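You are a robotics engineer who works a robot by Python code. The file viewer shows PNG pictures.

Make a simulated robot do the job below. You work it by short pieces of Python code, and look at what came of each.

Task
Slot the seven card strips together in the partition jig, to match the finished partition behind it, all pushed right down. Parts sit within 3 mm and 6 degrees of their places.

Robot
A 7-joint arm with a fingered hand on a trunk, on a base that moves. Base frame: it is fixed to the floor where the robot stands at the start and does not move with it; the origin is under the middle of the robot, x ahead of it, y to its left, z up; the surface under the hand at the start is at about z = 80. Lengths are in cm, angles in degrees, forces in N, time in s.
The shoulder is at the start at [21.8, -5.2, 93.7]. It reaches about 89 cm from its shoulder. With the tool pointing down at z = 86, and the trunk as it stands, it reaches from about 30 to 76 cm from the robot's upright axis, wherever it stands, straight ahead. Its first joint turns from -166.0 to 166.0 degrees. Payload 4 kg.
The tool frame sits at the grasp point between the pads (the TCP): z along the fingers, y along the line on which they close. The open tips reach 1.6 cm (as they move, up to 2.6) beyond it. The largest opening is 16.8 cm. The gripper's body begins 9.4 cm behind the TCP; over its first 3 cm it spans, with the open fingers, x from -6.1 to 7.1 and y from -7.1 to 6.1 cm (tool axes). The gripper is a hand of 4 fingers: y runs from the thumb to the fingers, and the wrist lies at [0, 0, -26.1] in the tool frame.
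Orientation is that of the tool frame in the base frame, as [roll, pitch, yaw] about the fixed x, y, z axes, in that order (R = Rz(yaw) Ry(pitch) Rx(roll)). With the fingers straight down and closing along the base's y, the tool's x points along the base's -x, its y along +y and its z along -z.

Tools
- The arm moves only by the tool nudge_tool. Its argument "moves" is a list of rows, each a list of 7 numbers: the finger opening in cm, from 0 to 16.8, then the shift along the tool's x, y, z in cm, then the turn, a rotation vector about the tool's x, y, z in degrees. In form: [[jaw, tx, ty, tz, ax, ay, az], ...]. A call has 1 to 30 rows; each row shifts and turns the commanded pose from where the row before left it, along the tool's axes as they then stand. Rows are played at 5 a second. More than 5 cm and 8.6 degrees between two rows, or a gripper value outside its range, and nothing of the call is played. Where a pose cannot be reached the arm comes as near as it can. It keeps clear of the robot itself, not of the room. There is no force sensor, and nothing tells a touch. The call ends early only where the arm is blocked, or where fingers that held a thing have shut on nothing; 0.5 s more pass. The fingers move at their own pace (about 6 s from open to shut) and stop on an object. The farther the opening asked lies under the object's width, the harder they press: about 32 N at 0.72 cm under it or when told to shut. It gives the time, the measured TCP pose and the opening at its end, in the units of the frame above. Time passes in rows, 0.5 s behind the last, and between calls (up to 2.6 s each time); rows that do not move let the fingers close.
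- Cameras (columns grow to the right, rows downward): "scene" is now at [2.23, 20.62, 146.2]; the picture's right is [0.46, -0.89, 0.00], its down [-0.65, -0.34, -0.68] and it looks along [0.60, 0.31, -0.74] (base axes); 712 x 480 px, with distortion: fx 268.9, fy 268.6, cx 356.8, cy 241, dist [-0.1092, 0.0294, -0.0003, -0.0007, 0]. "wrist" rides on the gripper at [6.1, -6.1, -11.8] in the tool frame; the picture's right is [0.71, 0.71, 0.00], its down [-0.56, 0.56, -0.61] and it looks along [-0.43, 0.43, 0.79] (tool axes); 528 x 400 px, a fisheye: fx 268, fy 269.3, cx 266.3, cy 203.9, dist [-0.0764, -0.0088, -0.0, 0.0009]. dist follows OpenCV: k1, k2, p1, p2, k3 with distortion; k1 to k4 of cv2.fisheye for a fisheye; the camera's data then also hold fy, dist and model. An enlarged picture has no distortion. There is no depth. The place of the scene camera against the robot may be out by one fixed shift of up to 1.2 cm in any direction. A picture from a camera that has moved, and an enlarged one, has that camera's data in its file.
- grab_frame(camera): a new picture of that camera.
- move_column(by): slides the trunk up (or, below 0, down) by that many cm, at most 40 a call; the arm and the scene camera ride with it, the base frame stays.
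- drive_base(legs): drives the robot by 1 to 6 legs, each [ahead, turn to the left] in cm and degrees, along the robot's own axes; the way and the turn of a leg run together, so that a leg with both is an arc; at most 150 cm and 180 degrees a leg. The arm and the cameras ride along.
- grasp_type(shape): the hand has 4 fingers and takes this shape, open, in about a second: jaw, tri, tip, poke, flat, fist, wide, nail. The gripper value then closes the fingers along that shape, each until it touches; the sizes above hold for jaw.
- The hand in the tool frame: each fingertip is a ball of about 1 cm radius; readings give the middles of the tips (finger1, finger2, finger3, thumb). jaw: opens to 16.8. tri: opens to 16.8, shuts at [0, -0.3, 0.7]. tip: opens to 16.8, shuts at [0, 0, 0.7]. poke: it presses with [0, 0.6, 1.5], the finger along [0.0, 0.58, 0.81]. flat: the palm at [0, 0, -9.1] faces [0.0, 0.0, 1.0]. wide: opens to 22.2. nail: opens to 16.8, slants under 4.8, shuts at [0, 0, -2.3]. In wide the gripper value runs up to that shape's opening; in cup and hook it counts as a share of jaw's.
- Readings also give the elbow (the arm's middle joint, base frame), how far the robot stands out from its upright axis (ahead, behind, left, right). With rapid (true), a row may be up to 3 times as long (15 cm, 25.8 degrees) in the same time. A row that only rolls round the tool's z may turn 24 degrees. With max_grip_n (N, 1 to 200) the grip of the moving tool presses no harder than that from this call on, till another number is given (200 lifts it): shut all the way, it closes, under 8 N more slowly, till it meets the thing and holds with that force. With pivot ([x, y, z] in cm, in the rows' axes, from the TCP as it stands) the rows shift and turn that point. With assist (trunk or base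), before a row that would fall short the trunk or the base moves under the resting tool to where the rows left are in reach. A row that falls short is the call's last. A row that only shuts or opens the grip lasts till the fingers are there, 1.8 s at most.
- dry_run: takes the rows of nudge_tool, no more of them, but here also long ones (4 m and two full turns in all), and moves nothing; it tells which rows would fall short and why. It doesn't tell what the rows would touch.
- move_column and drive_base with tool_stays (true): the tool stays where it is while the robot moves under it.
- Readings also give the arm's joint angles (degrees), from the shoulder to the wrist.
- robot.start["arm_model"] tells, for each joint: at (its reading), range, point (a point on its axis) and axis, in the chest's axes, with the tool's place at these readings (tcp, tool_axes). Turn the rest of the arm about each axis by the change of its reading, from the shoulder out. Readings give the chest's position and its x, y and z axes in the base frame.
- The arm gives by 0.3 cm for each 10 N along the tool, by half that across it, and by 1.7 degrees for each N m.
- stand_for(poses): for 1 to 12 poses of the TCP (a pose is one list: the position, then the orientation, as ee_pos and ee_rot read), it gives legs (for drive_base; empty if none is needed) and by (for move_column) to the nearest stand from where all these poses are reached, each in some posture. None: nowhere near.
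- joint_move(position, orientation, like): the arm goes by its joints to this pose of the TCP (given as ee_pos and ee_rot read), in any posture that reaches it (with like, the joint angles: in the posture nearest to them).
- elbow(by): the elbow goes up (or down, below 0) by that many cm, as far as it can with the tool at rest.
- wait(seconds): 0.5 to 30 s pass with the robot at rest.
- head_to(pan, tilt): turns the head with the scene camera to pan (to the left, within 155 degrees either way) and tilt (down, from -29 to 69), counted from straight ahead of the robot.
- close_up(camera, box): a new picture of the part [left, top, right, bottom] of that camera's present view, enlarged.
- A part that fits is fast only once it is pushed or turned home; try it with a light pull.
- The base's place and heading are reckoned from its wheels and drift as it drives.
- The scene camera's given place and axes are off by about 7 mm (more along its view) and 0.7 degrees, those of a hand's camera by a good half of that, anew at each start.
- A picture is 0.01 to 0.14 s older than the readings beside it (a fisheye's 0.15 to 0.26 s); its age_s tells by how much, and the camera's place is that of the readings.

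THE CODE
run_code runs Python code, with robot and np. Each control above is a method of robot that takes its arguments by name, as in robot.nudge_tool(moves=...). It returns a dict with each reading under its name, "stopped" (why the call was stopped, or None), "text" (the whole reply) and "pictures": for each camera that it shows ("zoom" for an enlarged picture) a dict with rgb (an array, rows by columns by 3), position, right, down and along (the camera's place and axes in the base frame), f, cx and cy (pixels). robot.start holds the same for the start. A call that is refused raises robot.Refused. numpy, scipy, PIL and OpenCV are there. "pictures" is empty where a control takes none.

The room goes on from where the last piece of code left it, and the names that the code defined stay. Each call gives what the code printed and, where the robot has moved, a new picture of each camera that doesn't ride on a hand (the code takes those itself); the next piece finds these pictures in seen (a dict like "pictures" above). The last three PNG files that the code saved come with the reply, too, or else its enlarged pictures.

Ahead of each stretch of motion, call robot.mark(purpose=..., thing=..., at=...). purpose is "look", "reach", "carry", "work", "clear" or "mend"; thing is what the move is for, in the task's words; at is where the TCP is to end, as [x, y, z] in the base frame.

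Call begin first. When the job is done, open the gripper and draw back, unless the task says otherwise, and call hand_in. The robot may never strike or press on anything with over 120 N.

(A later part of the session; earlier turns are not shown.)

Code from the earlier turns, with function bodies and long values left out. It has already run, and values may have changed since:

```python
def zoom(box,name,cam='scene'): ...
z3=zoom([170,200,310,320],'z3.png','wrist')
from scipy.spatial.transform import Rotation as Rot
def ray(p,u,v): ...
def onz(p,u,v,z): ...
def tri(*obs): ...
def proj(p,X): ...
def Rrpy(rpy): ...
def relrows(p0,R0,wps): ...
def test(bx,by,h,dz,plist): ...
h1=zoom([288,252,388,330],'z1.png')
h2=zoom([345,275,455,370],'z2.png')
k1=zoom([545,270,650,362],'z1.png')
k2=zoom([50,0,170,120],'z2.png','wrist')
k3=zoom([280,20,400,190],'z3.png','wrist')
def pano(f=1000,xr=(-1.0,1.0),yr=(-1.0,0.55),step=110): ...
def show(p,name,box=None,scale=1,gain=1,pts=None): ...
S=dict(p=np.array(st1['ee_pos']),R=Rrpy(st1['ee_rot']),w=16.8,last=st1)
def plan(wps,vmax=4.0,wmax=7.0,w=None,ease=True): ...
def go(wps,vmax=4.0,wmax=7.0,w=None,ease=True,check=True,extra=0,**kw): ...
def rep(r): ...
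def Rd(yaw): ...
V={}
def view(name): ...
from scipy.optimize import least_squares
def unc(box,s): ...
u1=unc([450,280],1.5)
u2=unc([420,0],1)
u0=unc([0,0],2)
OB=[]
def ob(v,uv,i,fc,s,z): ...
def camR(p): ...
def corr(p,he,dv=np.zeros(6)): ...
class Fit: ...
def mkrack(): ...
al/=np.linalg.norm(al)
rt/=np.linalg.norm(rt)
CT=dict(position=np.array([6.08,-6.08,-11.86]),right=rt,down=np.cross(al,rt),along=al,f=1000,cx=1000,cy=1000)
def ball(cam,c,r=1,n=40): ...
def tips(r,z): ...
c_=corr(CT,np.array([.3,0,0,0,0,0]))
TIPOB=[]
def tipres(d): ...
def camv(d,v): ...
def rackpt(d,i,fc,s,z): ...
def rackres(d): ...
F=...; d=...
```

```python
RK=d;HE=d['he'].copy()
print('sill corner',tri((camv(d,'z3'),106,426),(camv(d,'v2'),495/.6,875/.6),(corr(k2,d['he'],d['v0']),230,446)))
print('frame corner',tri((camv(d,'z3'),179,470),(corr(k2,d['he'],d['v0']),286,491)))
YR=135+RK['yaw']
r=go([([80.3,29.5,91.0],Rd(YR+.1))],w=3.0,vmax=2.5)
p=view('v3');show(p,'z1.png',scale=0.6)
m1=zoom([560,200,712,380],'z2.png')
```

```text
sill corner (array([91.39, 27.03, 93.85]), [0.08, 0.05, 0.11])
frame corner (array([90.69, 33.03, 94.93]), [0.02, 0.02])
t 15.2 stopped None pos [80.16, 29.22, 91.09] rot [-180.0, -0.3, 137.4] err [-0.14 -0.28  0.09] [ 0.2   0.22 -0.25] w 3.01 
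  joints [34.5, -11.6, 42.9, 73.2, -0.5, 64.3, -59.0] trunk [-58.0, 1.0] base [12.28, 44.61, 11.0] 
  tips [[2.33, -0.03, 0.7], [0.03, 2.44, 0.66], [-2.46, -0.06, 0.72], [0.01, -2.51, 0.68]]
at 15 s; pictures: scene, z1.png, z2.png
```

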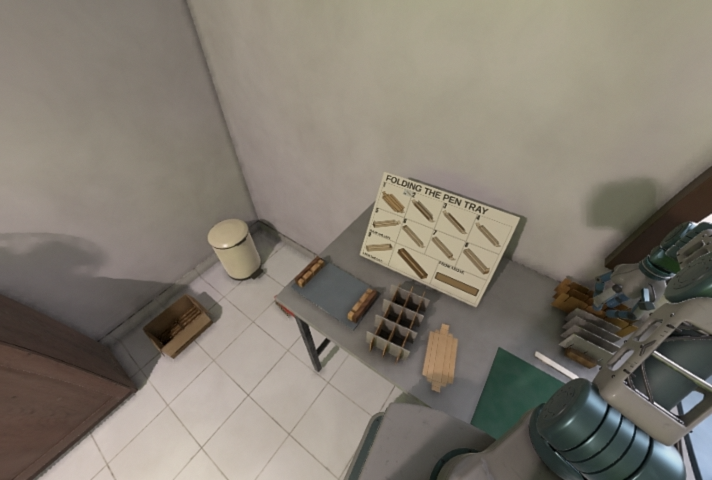

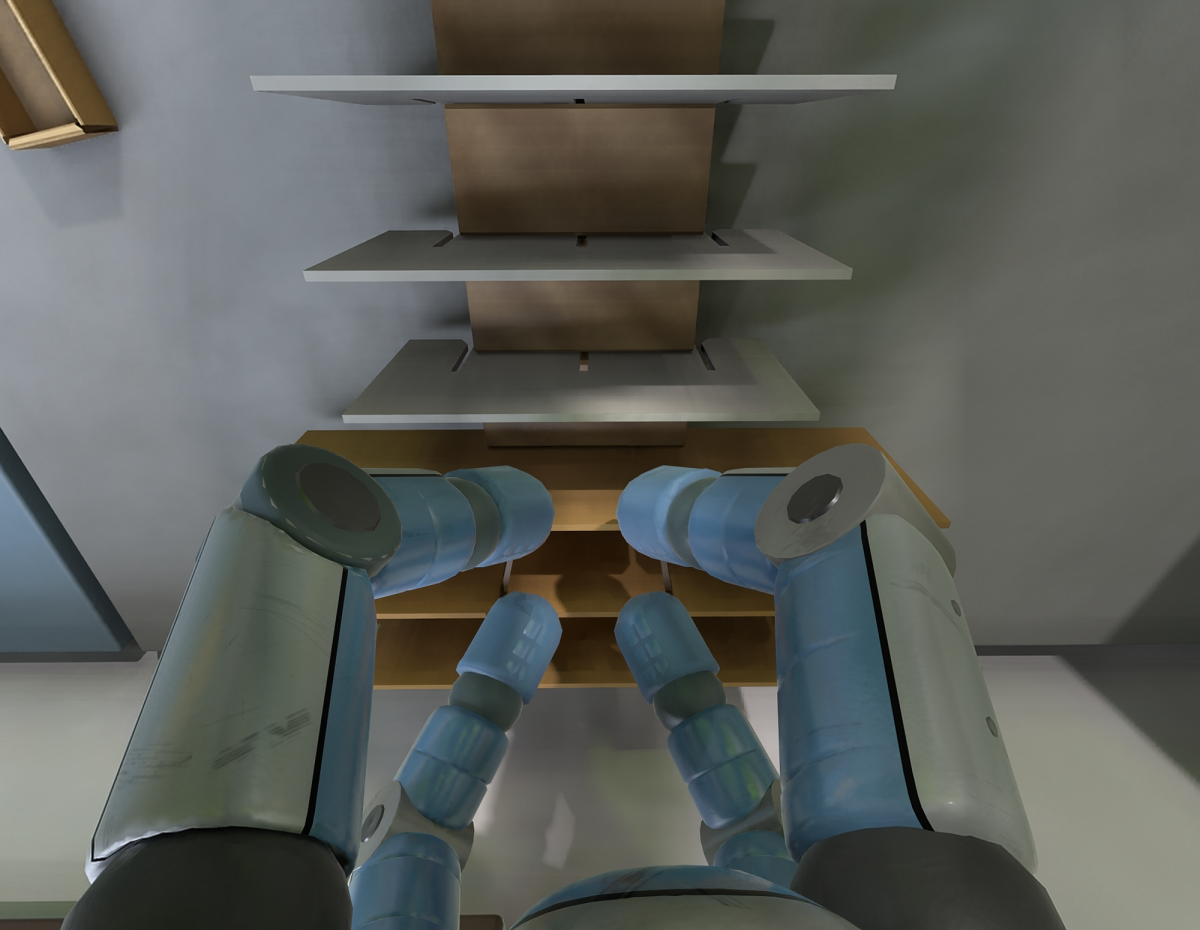

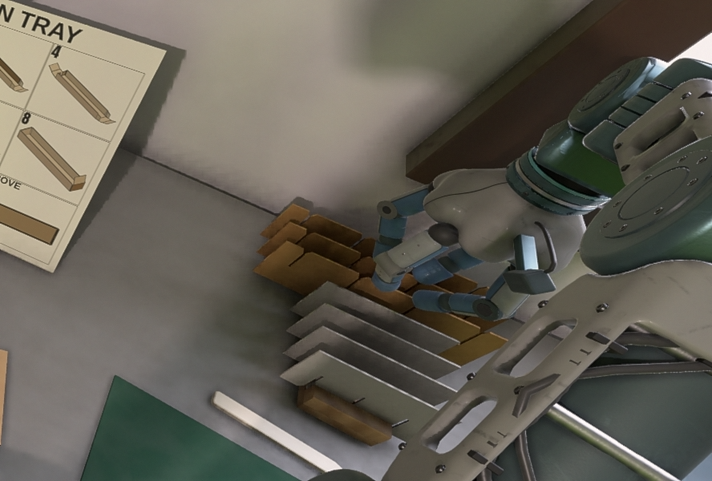

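```python
CTc=corr(CT,HE)
def onplane(p,u,v,n,c):
    o,dd=ray(p,u,v);n=np.array(n,float);return o+dd*(c-o@n)/(dd@n)
print('knuckle',onplane(CTc,816/.6,497/.6,[0,1,0],-1.2),onplane(CTc,372/.6,823/.6,[0,1,0],-1.2))
print('knuckle open',onplane(CTc,945/.6,441/.6,[0,1,0],-1.2))
print('dip',onplane(CTc,690/.6,700/.6,[1,0,0],0),onplane(CTc,486/.6,700/.6,[0,1,0],0),onplane(CTc,722/.6,765/.6,[1,0,0],0))
show(V['v3'],'z1.png',box=[400,100,1620,1000],scale=1,gain=1.3)
show(V['v3'],'z2.png',box=[650,720,1350,1400],scale=1.5,pts=np.vstack([ball(CTc,t) for t in tips(2.44,.69)]))
```

```text
knuckle [ 5.83 -1.2  -4.52] [-5.3  -1.2  -4.53]
knuckle open [ 7.35 -1.2  -5.17]
dip [ 0.    3.76 -1.22] [-3.64  0.   -1.28] [ 0.    4.69 -2.74]
at 15 s; pictures: z1.png, z2.png
```

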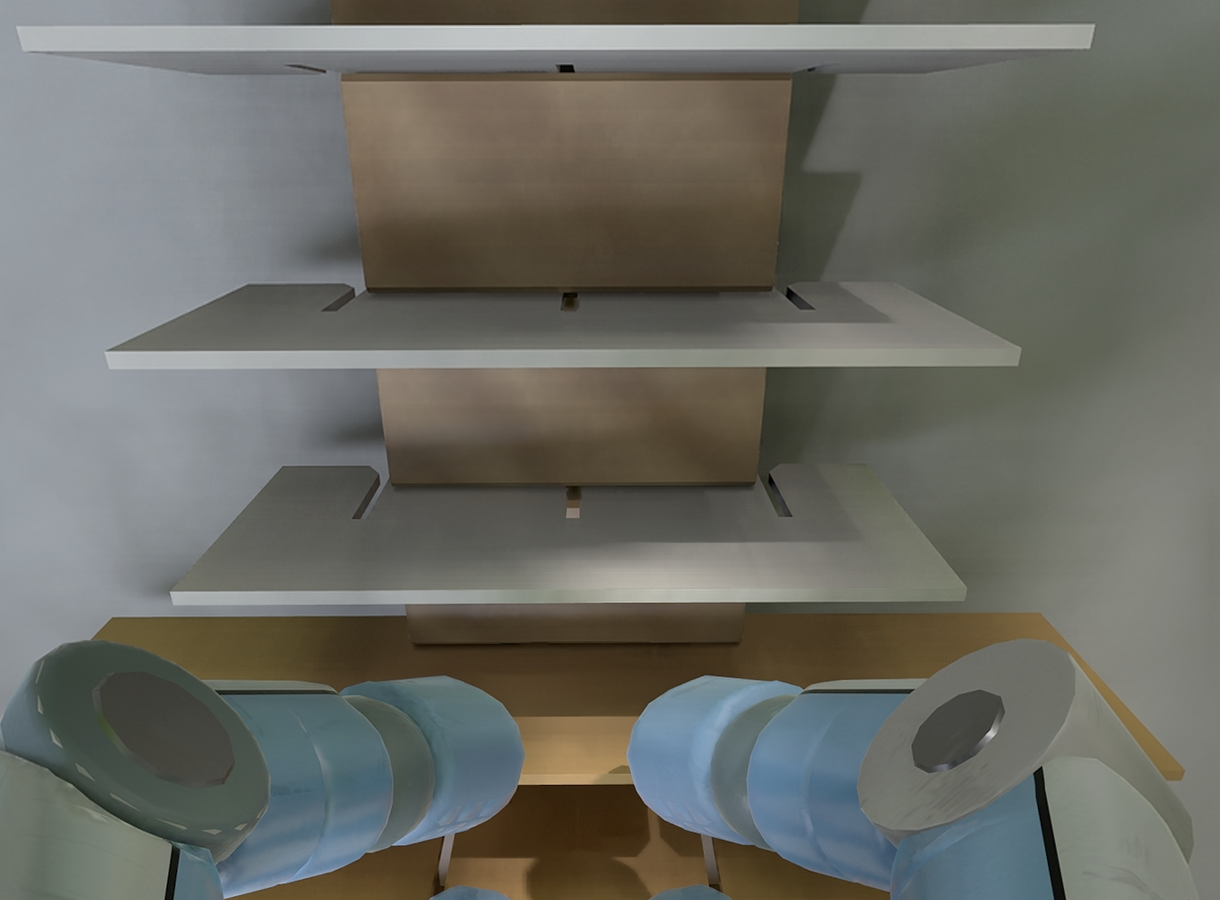

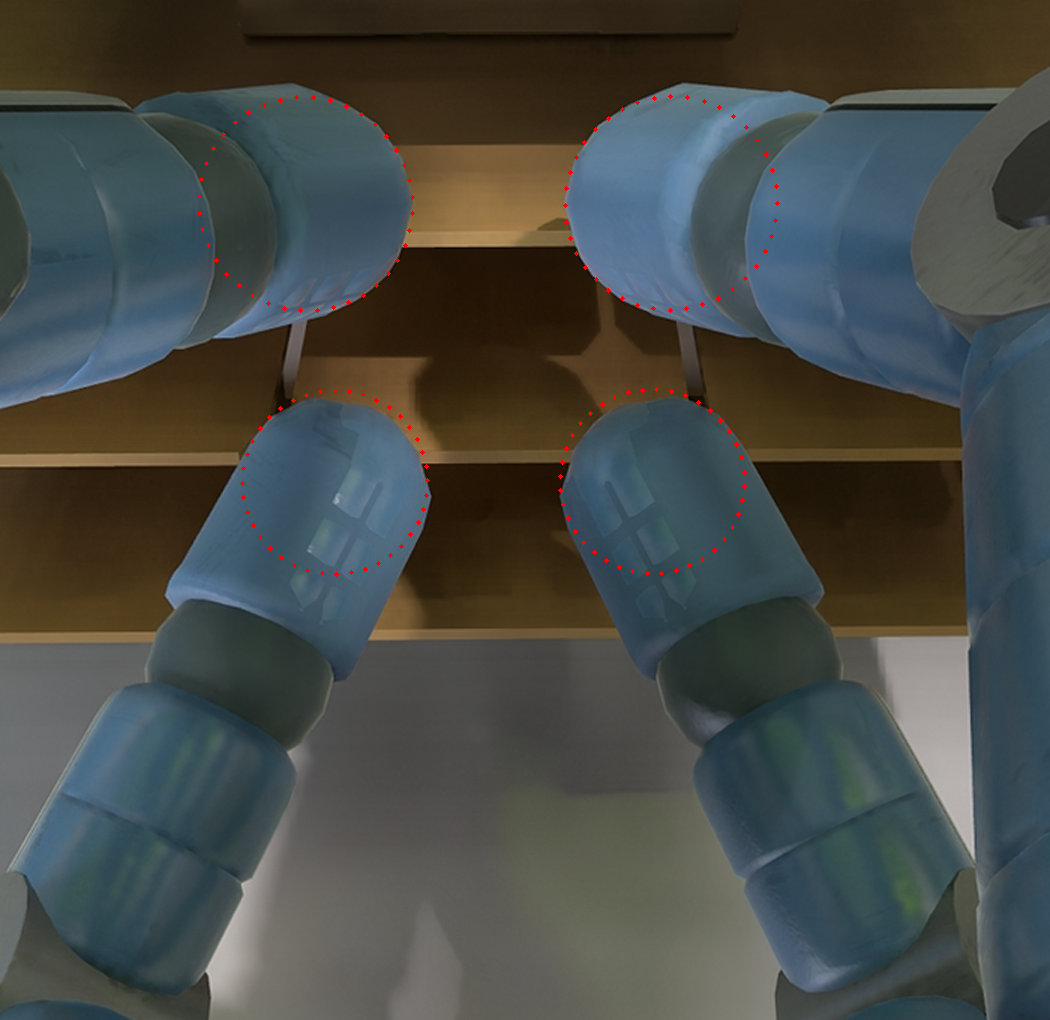

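```python
u3=unc([400,100],1)
def obgrey(v,u,i,pp):
    for q,(fc,s,z) in zip(pp,[(-1,'-Lg','H'),(1,'-Lg','H'),(-1,'Lg','H'),(1,'Lg','H'),(-1,'-Lg','0'),(-1,'Lg','0')]):
        if q: ob(v,u(*q),i,fc,s,z)
obgrey('v3',u3,1,[(16,27),(21,52),(1095,24),(1091,49),None,None])
obgrey('v3',u3,2,[(105,351),(109,369),(1021,347),(1018,365),(247,284),(898,282)])
obgrey('v3',u3,3,[(170,591),(173,605),(967,585),(965,599),(282,466),(867,463)])
ob('v3',u3(112,617),4,-1,'-Lb','0');ob('v3',u3(1040,612),4,-1,'Lb','0');ob('v3',u3(1185,768),4,-1,'Lb','H');ob('v3',u3(1182,779),4,1,'Lb','H')
F=mkrack();d=F.solve(lambda d:np.vstack([rackres(d),tipres(d)]))
for k in d: print(k,np.round(d[k],3))
print(np.sqrt((F.res**2).mean()),np.abs(F.res).max())
RK=d;HE=d['he'].copy();CTc=corr(CT,HE)
R135=Rd(135)
def toolpose(cam):
    R=camR(cam)*camR(CTc).inv();return cam['position']-R.apply(CTc['position']),R
pt,Rt=toolpose(camv(d,'v3'))
print('tool',pt,(Rt*R135.inv()).as_rotvec(degrees=True),'cmd',S['p'],(S['R']*R135.inv()).as_rotvec(degrees=True))
print('strip',rackpt(d,4,0,0,d['H']))
c3=camv(d,'v3');nr=Rot.from_euler('z',d['yaw'],degrees=True).apply([1,0,0])
def onstrip(cam,uv,i): 
    X=onplane(cam,*uv,nr,nr@rackpt(RK,i,-1,0,3));return Rot.from_euler('z',-RK['yaw'],degrees=True).apply(X-rackpt(RK,i,-1,0,0))
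for q in [(353,519),(365,519),(567,519),(580,519),(780,517),(792,517),(370,466),(379,474),(776,464),(767,473),(500,487)]: print(q,onstrip(c3,u3(*q),3))
for q in [(725,951),(735,953),(718,1020),(729,1023)]: print(onstrip(camv(d,'v1'),u1(*q),4))
```

```text
he [ 0.33 -0.27 -0.12 -0.18  0.14  0.13]
v0 [ 0.08 -0.1  -0.    0.   -0.08  0.04]
v1 [-0.07  0.02  0.1   0.04  0.01 -0.01]
v2 [-0.    0.05 -0.09 -0.03  0.09  0.02]
v3 [-0.    0.03 -0.02  0.02 -0.   -0.06]
z3 [-0.4   1.54  0.04  0.05  0.    0.54]
o [67.43 28.72 81.23]
yaw 2.568
p 3.198
t 0.213
H 6.891
Lg 5.997
Lb 10.43
pb 5.509
ch 0.413
dx [ 0.   -0.    0.   -0.   -0.01  0.    0.  ]
lean [-0.    0.   -0.01 -0.01  0.01  0.02  0.01]
dy [ 0.01  0.01  0.01  0.    0.   -0.01 -0.01]
0.7197665463113002 2.951015070546646
tool [80.21 29.38 91.06] [0.3  0.06 2.47] cmd [80.3 29.5 91. ] [ 0.   -0.    2.65]
strip [80.21 29.3  88.13]
(353, 519) [-0.01 -3.88  3.49]
(365, 519) [-0.01 -3.67  3.5 ]
(567, 519) [-0.01 -0.09  3.56]
(580, 519) [-0.01  0.14  3.57]
(780, 517) [-0.01  3.68  3.52]
(792, 517) [-0.01  3.89  3.52]
(370, 466) [-0.01 -4.18  0.05]
(379, 474) [-0.01 -3.9   0.64]
(776, 464) [-0.01  4.11  0.07]
(767, 473) [-0.01  3.84  0.72]
(500, 487) [-0.01 -1.42  1.58]
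[0.   8.08 3.55]
[0.   8.33 3.5 ]
[0.   8.06 6.38]
[0.   8.32 6.37]
at 15 s; pictures: none, as the robot has not moved
```

```python
robot.mark(purpose='reach',thing='first long card strip',at=[80.2,29.3,87.9])
r=go([([80.3,29.42,87.87],Rd(137.7))],w=2.3,vmax=1.0)
def grip(w,n=1,**kw):
    r=robot.nudge_tool(moves=[[w,0,0,0,0,0,0]]*n,**kw);S.update(w=w,last=r);rep(r);return r
zoom([170,120,370,300],'z1.png','wrist');
```

```text
t 16.5 stopped None pos [80.38, 29.47, 89.0] rot [179.6, 0.2, 137.8] err [0.08 0.05 1.13] [ 0.16 -0.42  0.1 ] w 2.45 
  joints [34.5, -11.8, 44.8, 74.1, -0.5, 60.7, -59.2] trunk [-58.0, 1.0] base [12.28, 44.61, 11.0] 
  tips [[0.71, 0.07, -0.24], [-0.01, 1.98, 0.56], [-2.07, -0.03, 0.59], [-0.05, -2.14, 0.63]]
at 17 s; pictures: scene, z1.png
```

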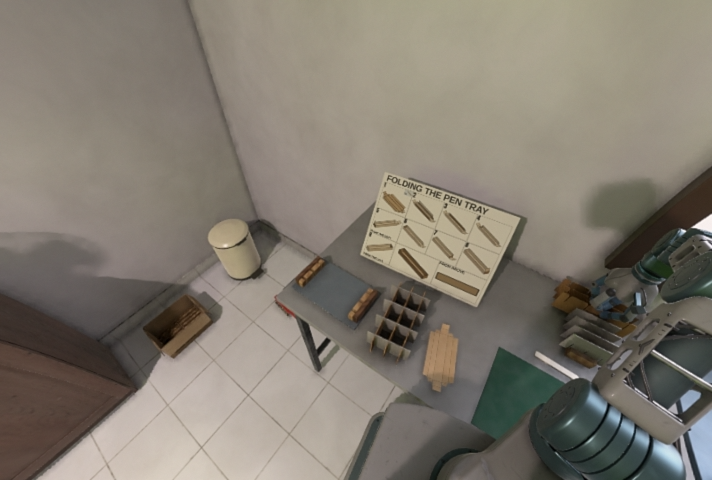

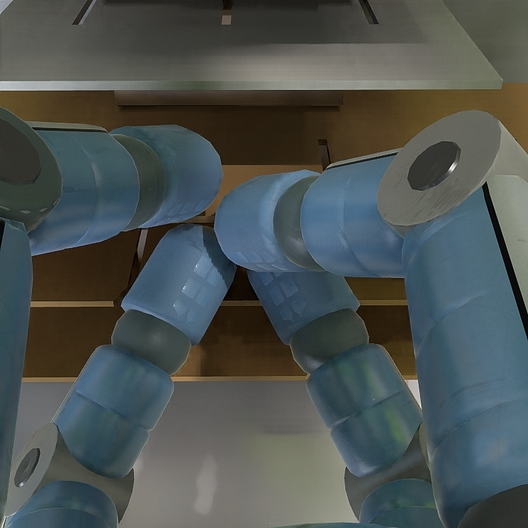

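```python
robot.mark(purpose='mend',thing='first long card strip',at=[80.2,29.3,90.3])
r=go([([80.3,29.42,90.3],Rd(137.7))],w=2.3,vmax=1.3)
p=view('v4');show(p,'z1.png',box=[400,100,1620,1200],gain=1.3)
```

```text
t 17.4 stopped None pos [80.2, 29.2, 90.35] rot [-179.9, 0.0, 137.5] err [-0.1  -0.22  0.05] [-0.07  0.07 -0.2 ] w 2.35 
  joints [34.3, -11.6, 43.3, 73.7, 0.0, 63.1, -59.5] trunk [-58.0, 1.0] base [12.28, 44.61, 11.0] 
  tips [[3.05, -0.02, 1.01], [0.03, 2.05, 0.7], [-2.2, 0.01, 0.6], [-0.05, -2.14, 0.63]]
at 18 s; pictures: scene, z1.png
```

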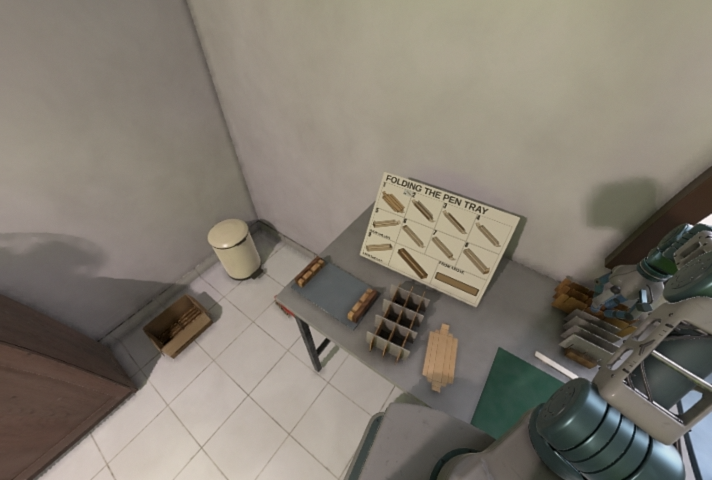

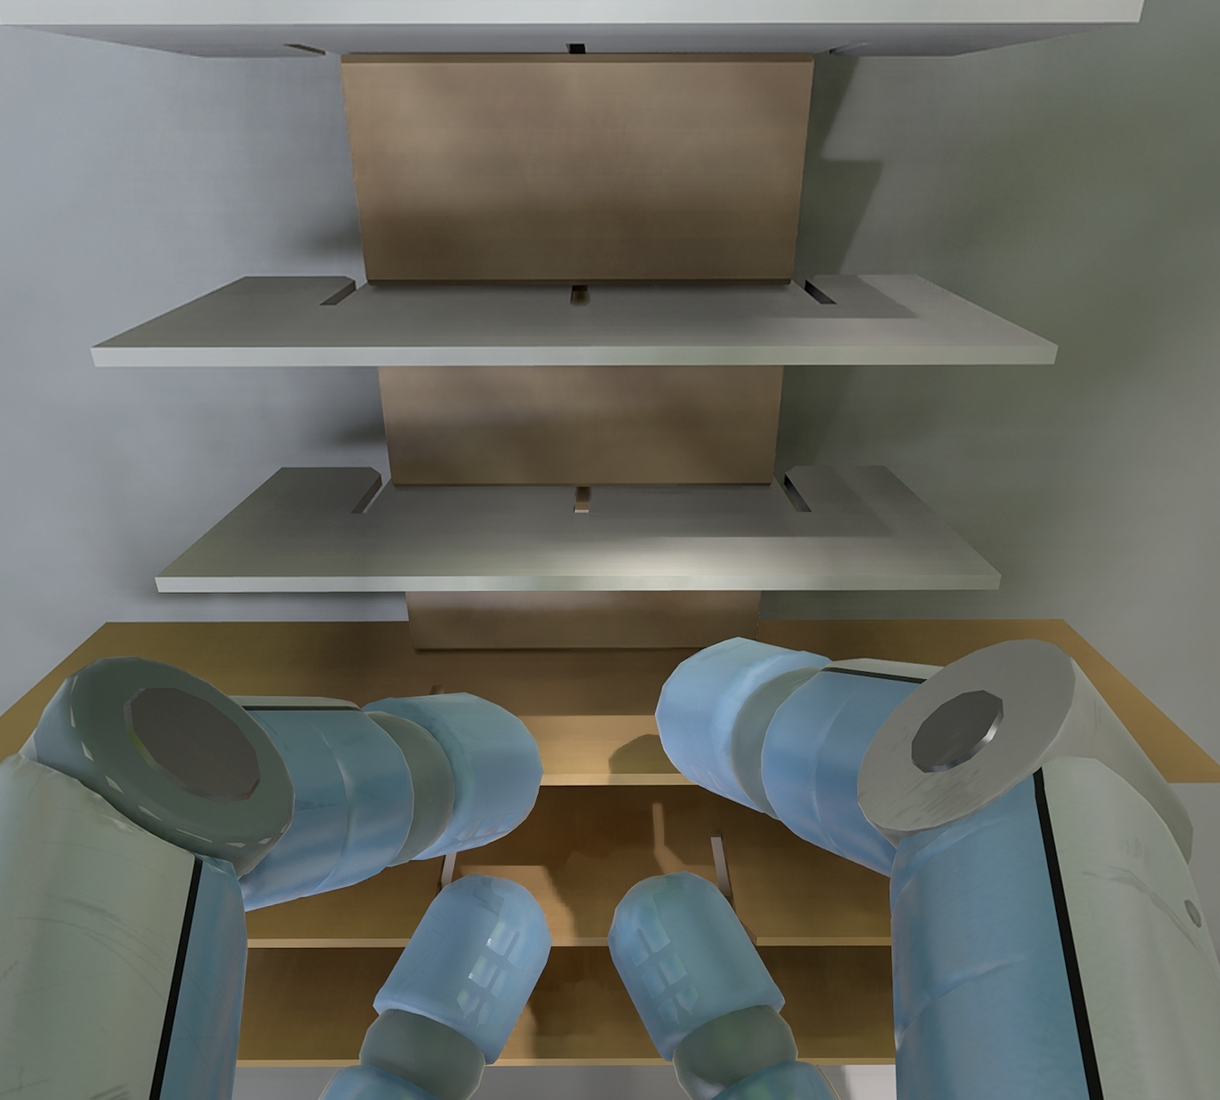

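```python
def wait(s):
    r=robot.wait(seconds=s);S['last']=r;rep(r);return r
r=wait(1.0)
zoom([170,120,370,300],'z1.png','wrist');
```

```text
t 18.6 stopped None pos [80.22, 29.2, 90.36] rot [-179.9, 0.0, 137.5] err [-0.08 -0.22  0.06] [-0.07  0.07 -0.2 ] w 2.36 
  joints [34.3, -11.6, 43.4, 73.7, 0.1, 63.1, -59.6] trunk [-58.0, 1.0] base [12.28, 44.61, 11.0] 
  tips [[2.12, -0.02, 0.73], [0.03, 2.05, 0.7], [-2.2, 0.01, 0.6], [-0.05, -2.14, 0.63]]
at 19 s; pictures: scene, z1.png
```

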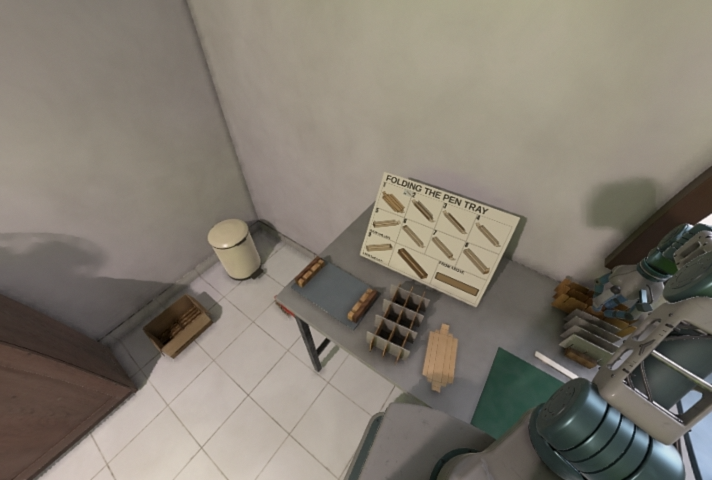

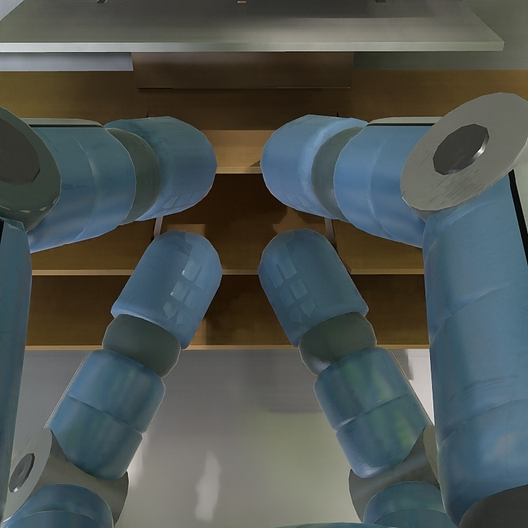

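```python
obgrey('v4',u3,2,[(91,347),(95,367),(1058,345),(1054,364),(245,277),(918,275)])
obgrey('v4',u3,3,[(155,577),(158,592),(1000,574),(998,589),(282,467),(885,466)])
ob('v4',u3(106,622),4,-1,'-Lb','0');ob('v4',u3(1063,619),4,-1,'Lb','0')
F=mkrack();d=F.solve(lambda d:np.vstack([rackres(d),tipres(d)]))
RK=d;HE=d['he'].copy();CTc=corr(CT,HE)
pt,Rt=toolpose(camv(d,'v4'));tg=rackpt(d,4,0,0,d['H'])
print(HE,np.abs(F.res).max(),'tool',pt,(Rt*R135.inv()).as_rotvec(degrees=True),'strip',tg)
assert abs(pt[0]-tg[0])<0.15
robot.mark(purpose='reach',thing='first long card strip',at=[80.2,29.3,87.9])
r=go([([80.3+tg[0]-pt[0],29.42+tg[1]-pt[1],87.9],Rd(137.7))],vmax=0.7)
zoom([170,120,370,300],'z1.png','wrist');
```

```text
[ 0.32 -0.23 -0.11 -0.04  0.17  0.11] 7.609779973779155 tool [80.37 29.3  90.34] [0.01 0.28 2.57] strip [80.12 29.34 88.14]
Traceback (most recent call last):
  File "code28", line 9, in <module>
    assert abs(pt[0]-tg[0])<0.15
           ^^^^^^^^^^^^^^^^^^^^^
AssertionError
at 19 s; pictures: none, as the robot has not moved
```

```python
for o,e_ in zip(OB,F.res):
    if o[0] in('v3','v4'): print(o[0],o[2:],e_)
p=view('v5');show(p,'z1.png',box=[400,100,1620,1200],gain=1.3)
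print(V['v4']['position'],V['v5']['position'])
```

```text
v3 (1, -1, '-Lg', 'H') [-1.01  0.73]
v3 (1, 1, '-Lg', 'H') [0.89 0.91]
v3 (1, -1, 'Lg', 'H') [ 1.45 -0.06]
v3 (1, 1, 'Lg', 'H') [-0.26  0.04]
v3 (2, -1, '-Lg', 'H') [-0.35  4.04]
v3 (2, 1, '-Lg', 'H') [0.62 4.19]
v3 (2, -1, 'Lg', 'H') [1.22 3.44]
v3 (2, 1, 'Lg', 'H') [0.1  3.56]
v3 (2, -1, '-Lg', '0') [0.05 0.52]
v3 (2, -1, 'Lg', '0') [-2.52 -0.52]
v3 (3, -1, '-Lg', 'H') [-2.96 -6.85]
v3 (3, 1, '-Lg', 'H') [-2.15 -6.95]
v3 (3, -1, 'Lg', 'H') [ 2.83 -5.73]
v3 (3, 1, 'Lg', 'H') [ 1.68 -5.83]
v3 (3, -1, '-Lg', '0') [-0.7   1.41]
v3 (3, -1, 'Lg', '0') [0.36 1.17]
v3 (4, -1, '-Lb', '0') [-0.03  1.42]
v3 (4, -1, 'Lb', '0') [0.85 0.64]
v3 (4, -1, 'Lb', 'H') [0.26 1.31]
v3 (4, 1, 'Lb', 'H') [-1.17  1.09]
v4 (2, -1, '-Lg', 'H') [ 0.12 -4.47]
v4 (2, 1, '-Lg', 'H') [ 1.42 -5.24]
v4 (2, -1, 'Lg', 'H') [-0.36 -4.97]
v4 (2, 1, 'Lg', 'H') [-1.06 -4.74]
v4 (2, -1, '-Lg', '0') [ 0.31 -1.14]
v4 (2, -1, 'Lg', '0') [-1.12 -0.83]
v4 (3, -1, '-Lg', 'H') [2.4  7.05]
v4 (3, 1, '-Lg', 'H') [3.42 6.61]
v4 (3, -1, 'Lg', 'H') [-1.78  7.61]
v4 (3, 1, 'Lg', 'H') [-3.34  7.18]
v4 (3, -1, '-Lg', '0') [-1.64 -1.43]
v4 (3, -1, 'Lg', '0') [ 0.71 -2.09]
v4 (4, -1, '-Lb', '0') [-0.  -1.2]
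v4 (4, -1, 'Lb', '0') [ 0.34 -1.02]
[ 71.63  29.02 102.19] [ 71.63  29.01 102.21]
at 19 s; pictures: z1.png
```

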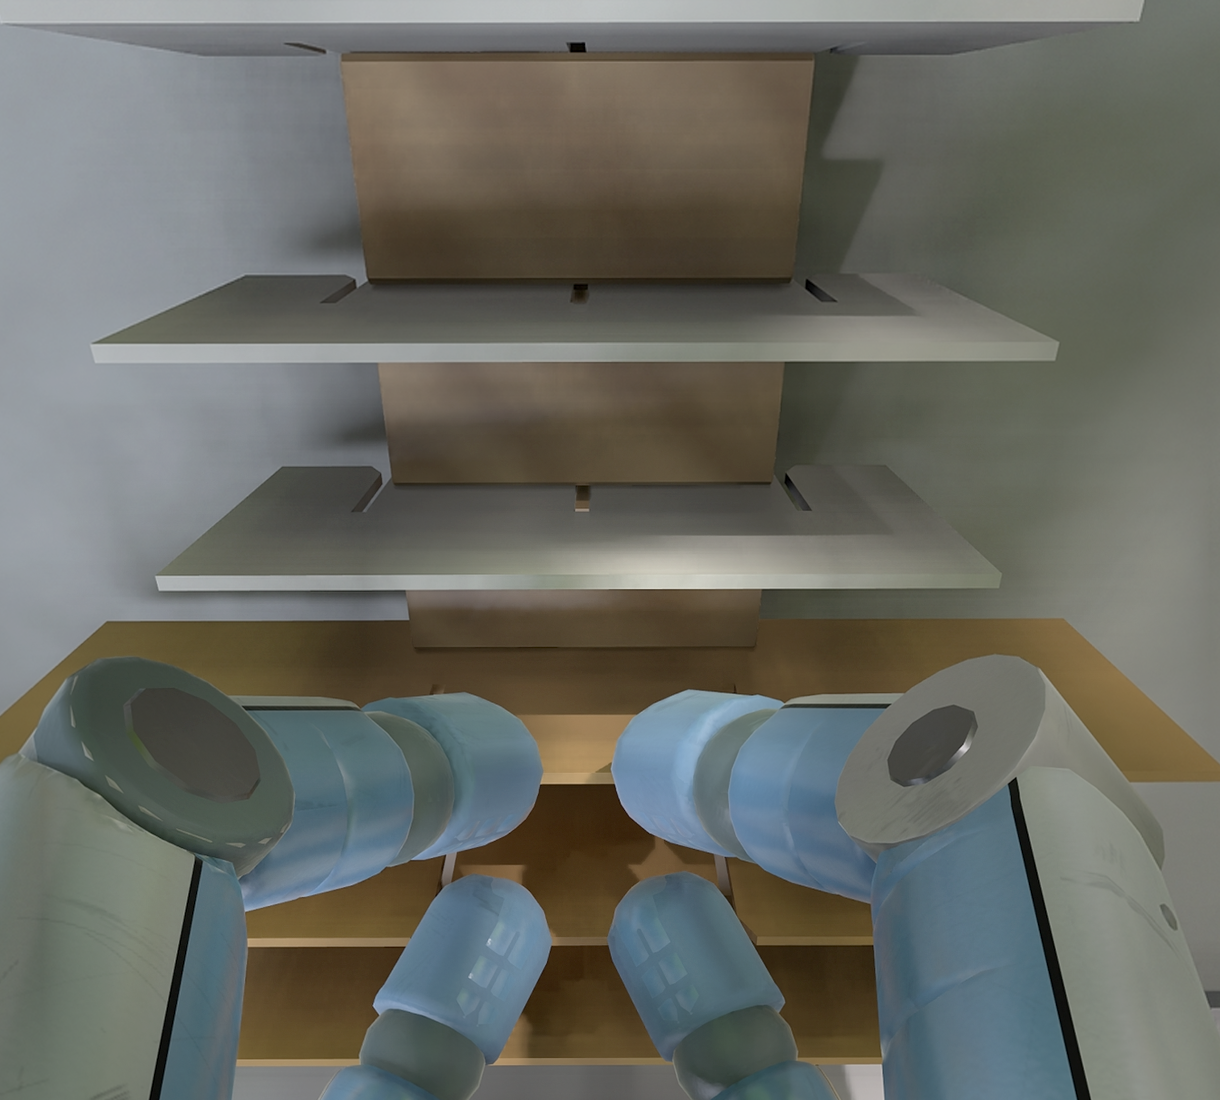

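```python
OB[:]=[o for o in OB if not(o[0]=='v4' and o[2]==3 and o[5]=='H')]
F=mkrack();d=F.solve(lambda d:np.vstack([rackres(d),tipres(d)]))
RK=d;HE=d['he'].copy();CTc=corr(CT,HE)
c4=camv(d,'v4');pt,Rt=toolpose(c4);tg=rackpt(d,4,0,0,d['H'])
print(HE,np.abs(F.res).max(),'tool',pt,(Rt*R135.inv()).as_rotvec(degrees=True),'strip',tg)
ZT=d['o'][2]+d['H']
for i,v in [(1,23),(2,365),(3,590),(4,785),(5,947),(6,1066)]: print(i,(onz(c4,*u3(580,v),ZT)-rackpt(d,i,1,0,d['H']))@nr)
for i,v in [(4,785)]: print('v3',i,(onz(camv(d,'v3'),*u3(580,v),ZT)-rackpt(d,i,1,0,d['H']))@nr)
```

```text
[ 0.33 -0.27 -0.12 -0.19  0.14  0.12] 2.9447308536515493 tool [80.32 29.3  90.34] [ 0.02 -0.02  2.57] strip [80.16 29.34 88.15]
1 -0.03570237536901411
2 -0.00318312455152069
3 -0.311863713885629
4 -0.27309912645364104
5 -0.011226226973181397
6 0.011424780798700187
v3 4 0.020459054256357266
at 19 s; pictures: none, as the robot has not moved
```

```python
robot.mark(purpose='reach',thing='first long card strip',at=[80.2,29.3,87.9])
r=go([([79.95,29.45,89.7],Rd(137.7)),([79.97,29.45,88.7],Rd(137.7)),([80.12,29.45,87.9],Rd(137.7))],vmax=0.7)
zoom([170,120,370,300],'z1.png','wrist');
T=np.array(r['fingertips'])
if abs(r['ee_pos'][2]-87.95)<0.2 and np.abs(np.linalg.norm(T[:,:2],axis=1)-2.12).max()<.3:
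    r=grip(0,max_grip_n=20)
    zoom([170,120,370,300],'z2.png','wrist')
```

```text
t 20.2 stopped None pos [80.33, 29.23, 87.96] rot [-179.9, 0.0, 137.5] err [ 0.21 -0.22  0.06] [-0.07  0.07 -0.2 ] w 2.36 
  joints [34.3, -11.7, 45.4, 75.1, 0.1, 59.6, -59.5] trunk [-58.0, 1.0] base [12.28, 44.61, 11.0] 
  tips [[2.12, -0.02, 0.73], [0.03, 2.05, 0.7], [-2.2, 0.01, 0.6], [-0.05, -2.14, 0.63]]
t 21.6 stopped None pos [80.31, 29.22, 87.96] rot [-179.9, 0.0, 137.5] err [ 0.19 -0.23  0.06] [-0.07  0.07 -0.2 ] w 0.7 
  joints [34.3, -11.7, 45.4, 75.1, 0.1, 59.6, -59.5] trunk [-58.0, 1.0] base [12.28, 44.61, 11.0] 
  tips [[1.08, -0.02, 0.55], [-0.04, 1.04, 0.58], [-1.05, 0.07, 0.48], [-0.01, -1.13, 0.48]]
at 22 s; pictures: scene, z1.png, z2.png
```

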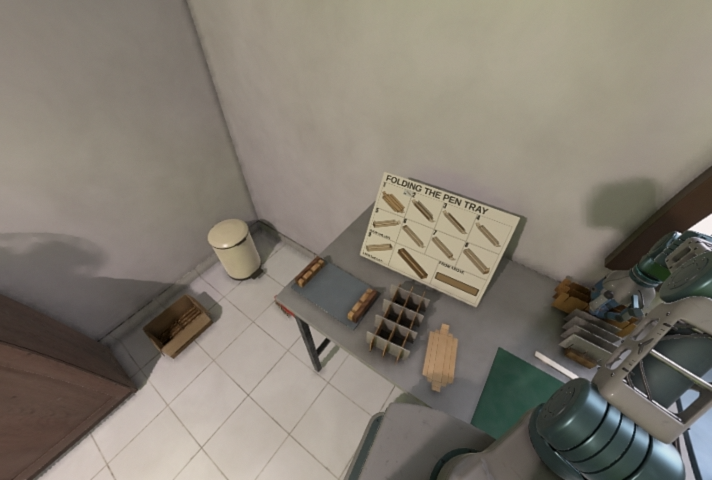

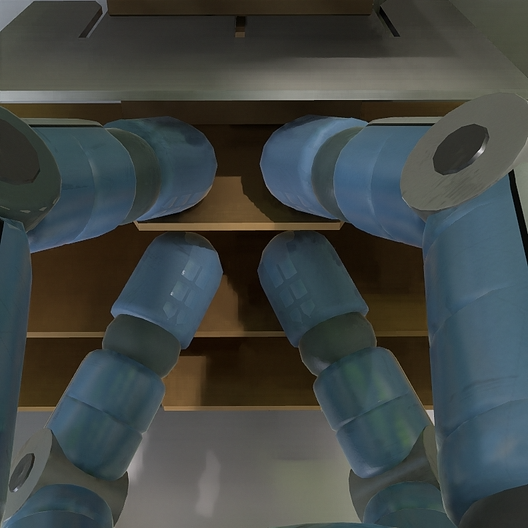

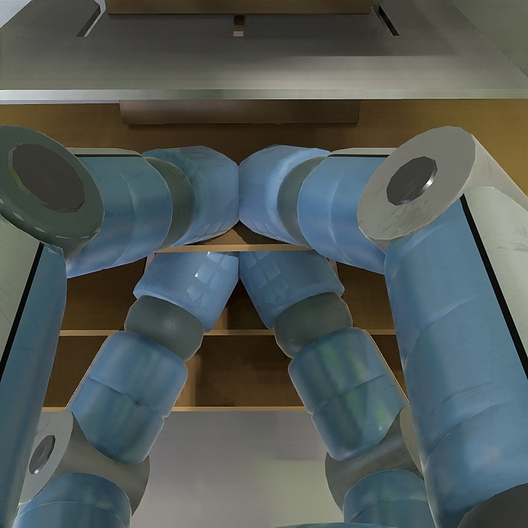

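```python
robot.mark(purpose='carry',thing='first long card strip',at=[46,98,87.5])
r=go([([80.12,29.45,90.2],Rd(137.7)),([79.9,29.45,96.8],Rd(137.7))],vmax=1.6)
p=view('a0');show(p,'z1.png',scale=.6)
m1=zoom([540,200,712,380],'z2.png')
```

```text
t 23.5 stopped None pos [79.95, 29.22, 96.87] rot [-179.9, 0.0, 137.5] err [ 0.05 -0.23  0.07] [-0.07  0.07 -0.2 ] w 0.7 
  joints [33.5, -10.4, 38.0, 69.3, 0.2, 72.8, -59.9] trunk [-58.0, 1.0] base [12.28, 44.61, 11.0] 
  tips [[1.08, -0.02, 0.55], [0.06, 0.99, 0.55], [-1.05, 0.07, 0.48], [0.02, -0.94, 0.48]]
at 23 s; pictures: scene, z1.png, z2.png
```

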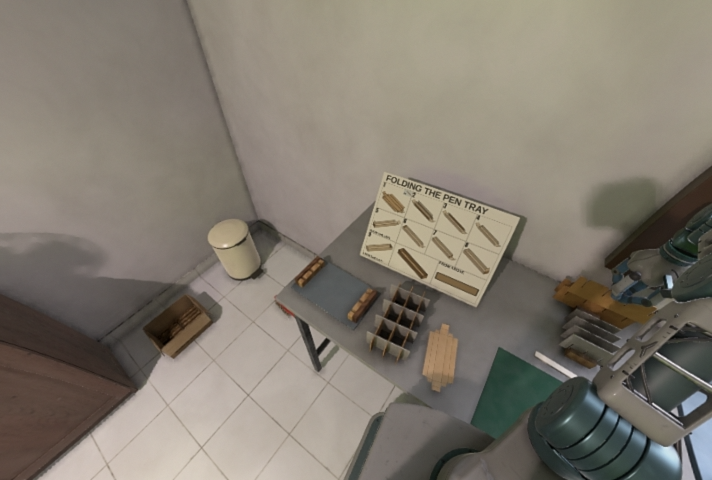

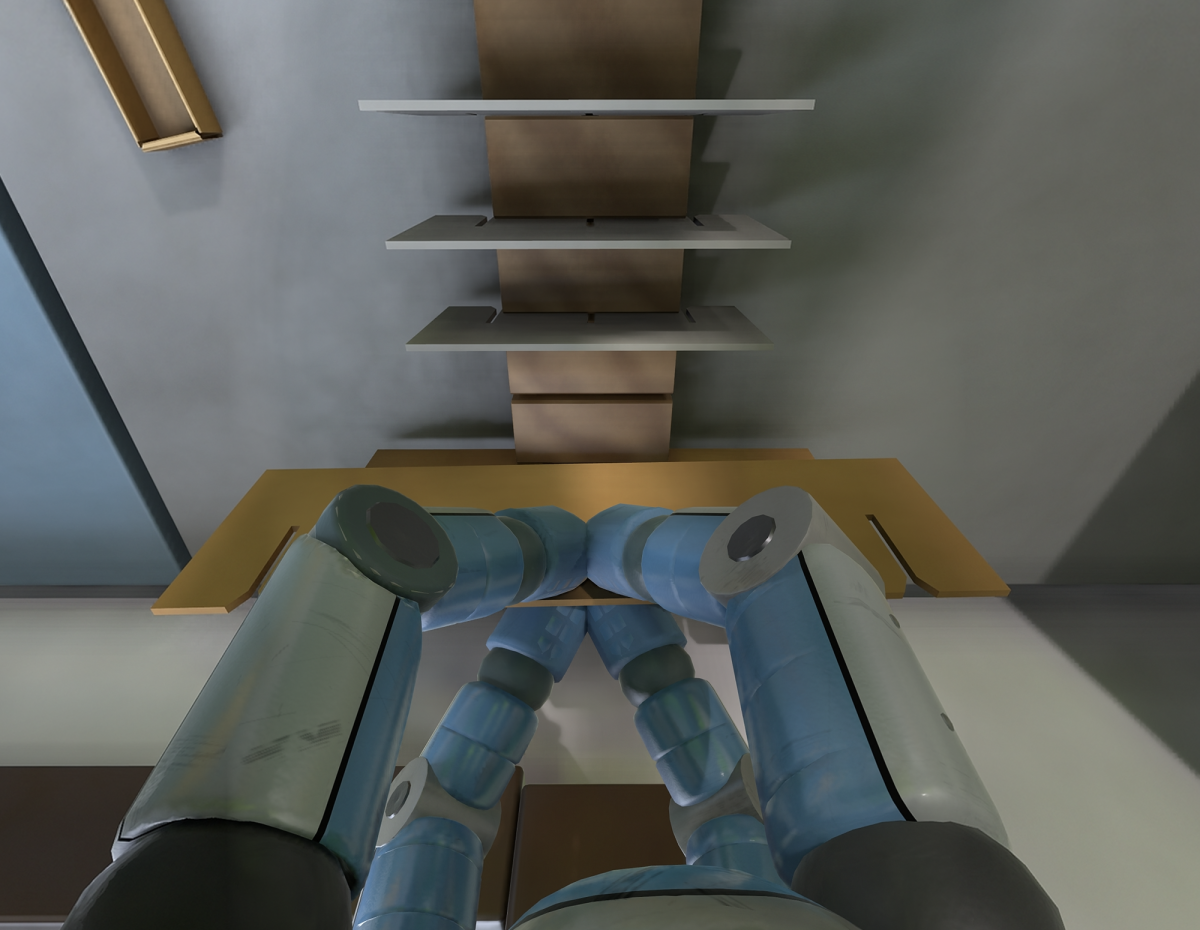

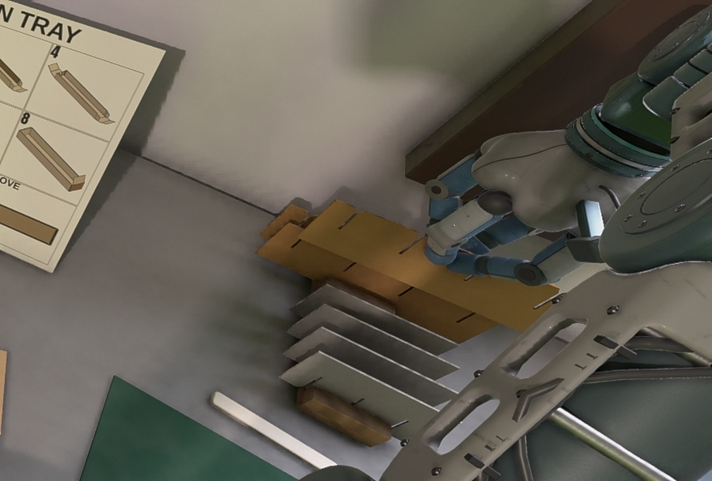

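```python
Lb,Lg,Hs,Th,pb,pg=RK['Lb'],RK['Lg'],RK['H'],RK['t'],RK['pb'],3.78
def handcam():
    c=dict(CTc)
    for k in('position','right','down','along'): c[k]=R135.apply(CTc[k])
    return c
CH=handcam()
def inhand(obs):
    # obs: list of (uv, [n,s,z]) with z from the strip's bottom; pose of the top-edge centre in the hand frame
    X=np.array([o[1] for o in obs],float)-[0,0,Hs];U=np.array([o[0] for o in obs])
    f=lambda x:(proj(CH,x[:3]+Rot.from_rotvec(x[3:],degrees=True).apply(X))-U).ravel()
    r=least_squares(f,np.zeros(6));print('in hand',r.x,'sd',np.sqrt(np.diag(np.linalg.inv(r.jac.T@r.jac))),'max res',np.abs(r.fun).max());return r.x
u6=unc([0,0],.6)
x=inhand([(u6(267,470),[-Th/2,-Lb,0]),(u6(896,458),[-Th/2,Lb,0]),(u6(151,608),[-Th/2,-Lb,Hs]),(u6(1011,591),[-Th/2,Lb,Hs])])
SC=[(k1,(591,306),rackpt(RK,4,0,-Lb,Hs)),(k1,(587,260),rackpt(RK,5,0,-Lb,Hs)),(k1,(583,217),rackpt(RK,6,0,-Lb,Hs)),(k1,(161,112),rackpt(RK,4,0,Lb,Hs)),(k1,(172,41),rackpt(RK,6,0,Lb,Hs)),(k1,(225,323),rackpt(RK,0,0,Lg,Hs)),(k1,(147,370),rackpt(RK,0,-1,Lg,0)),(k1,(96,169),rackpt(RK,4,-1,Lb,0)),(k1,(499,38),np.array([91.35,27.03,93.85]))]
ck3=corr(k3,HE,RK['v0'])
PAIR=[((559,241),(136,333),79.8),((594,251),(119,318),79.8),((495,124),(155,387),86.6),((467,202),(201,347),86.6),((271,116),(287,460),86.6),((305,46),(239,494),86.6),((436,286),(251,304),86.6)]
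def scam(p,x): return corr(p,np.zeros(6),x)
F=Fit();F.add('s',np.zeros(6),[1,1,1,.7,.7,.7]);F.add('dz',0,.3)
def fn(d):
    o=[(proj(scam(p,d['s']),X)[0]-uv)/1.5 for p,uv,X in SC]
    o+=[(proj(scam(h2,d['s']),onz(ck3,*b_,z+d['dz']))[0]-a_)/2 for a_,b_,z in PAIR]
    return np.array(o)
ds=F.solve(fn);print(ds,F.sd,F.res.T)
SX=ds['s']
print('jig',[onz(scam(h1,SX),*uv,80.5) for uv in [(72,213),(453,474),(619,250),(141,219),(441,420),(469,436)]])
print('model',[onz(scam(h2,SX),*uv,86.6) for uv in [(305,46),(271,116),(232,192),(190,275),(401,378),(495,124)]])
j1=zoom([292,252,332,292],'z1.png');j2=zoom([342,283,384,328],'z2.png')
```

```text
in hand [ 0.18 -0.02  0.31 -1.16  2.25  0.4 ] sd [0.01 0.04 0.01 0.19 0.15 0.14] max res 2.1466779751699505
{'s': array([-2.72, -4.41,  0.66,  1.42, -0.69,  1.  ]), 'dz': np.float64(-1.0525115925300228)} {'s': array([0.29, 0.32, 0.3 , 0.19, 0.21, 0.11]), 'dz': np.float64(0.16328503040295445)} [[  1.56   2.82   3.97  -2.5    0.3   -6.93  -2.99   0.32  -0.11 -12.39 -11.71  11.85  12.77  -6.69  -5.73  14.01]
 [ -0.4    0.62   1.35  -1.1    0.69  -6.24  -3.01  -0.1    2.88  -1.77  -0.68  11.89   6.61  -5.75  -3.39   0.54]]
jig [array([ 32.54, 110.53,  80.5 ]), array([34.22, 84.7 , 80.5 ]), array([49.5 , 85.91, 80.5 ]), array([ 34.66, 107.3 ,  80.5 ]), array([35.99, 86.96, 80.5 ]), array([36.22, 85.35, 80.5 ])]
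model [array([50.54, 83.31, 86.6 ]), array([45.02, 82.02, 86.6 ]), array([39.47, 80.83, 86.6 ]), array([33.96, 79.62, 86.6 ]), array([36.48, 67.63, 86.6 ]), array([53.08, 71.24, 86.6 ])]
at 23 s; pictures: z1.png, z2.png
```

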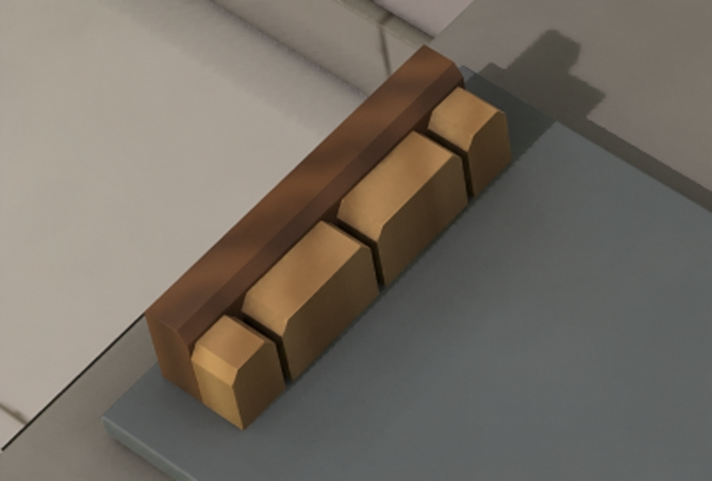

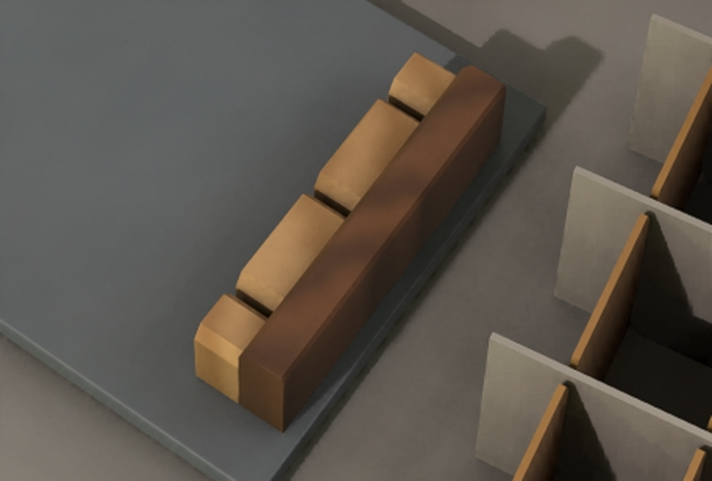

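```python
robot.mark(purpose='carry',thing='first long card strip',at=[45.5,98,87.5])
r=go([([60,42,98],Rd(138)),([48,68,98],Rd(138)),([45.5,91,97.5],Rd(138))],vmax=4)
p=view('a1');show(p,'z1.png',scale=.6)
```

```text
t 27.7 stopped None pos [45.5, 90.91, 97.54] rot [-179.9, 0.1, 138.0] err [ 0.   -0.09  0.04] [-0.14 -0.01 -0.  ] w 0.62 
  joints [-29.2, -27.4, 15.5, 102.7, 0.2, 61.8, 19.2] trunk [-58.0, 1.0] base [12.28, 44.61, 11.0] 
  tips [[1.08, -0.02, 0.55], [0.06, 0.99, 0.55], [-1.05, 0.07, 0.48], [-0.01, -1.14, 0.47]]
at 28 s; pictures: scene, z1.png
```

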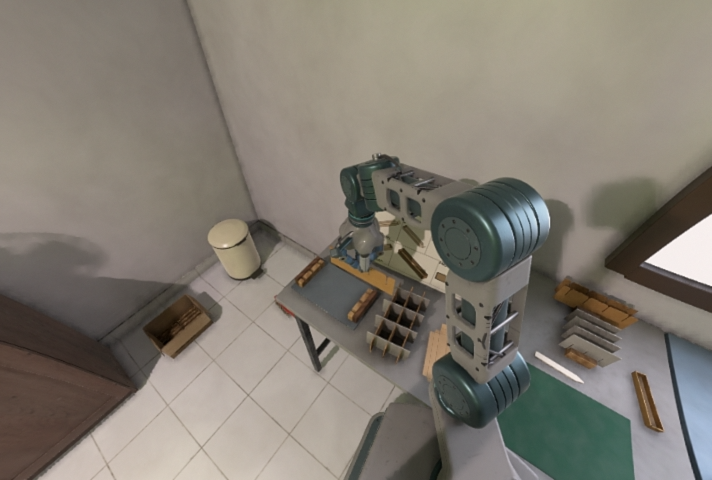

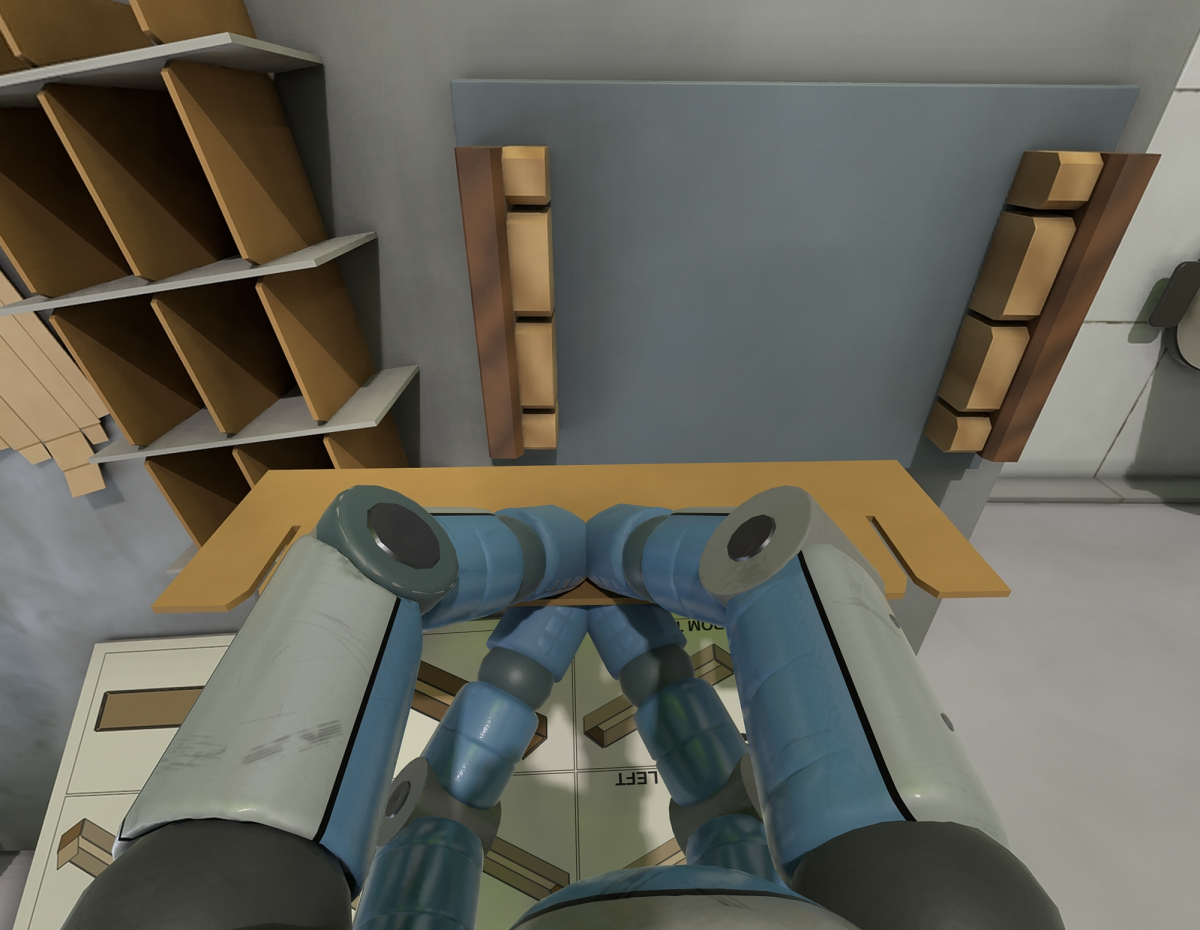

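```python
show(V['a1'],'z1.png',box=[700,110,1000,810],scale=2,gain=1.3)
show(V['a1'],'z2.png',box=[1500,110,1980,810],scale=2,gain=1.3)
show(V['a1'],'z3.png',box=[220,730,1720,1060],scale=1,gain=1.0)
```

```text
at 28 s; pictures: z1.png, z2.png, z3.png
```

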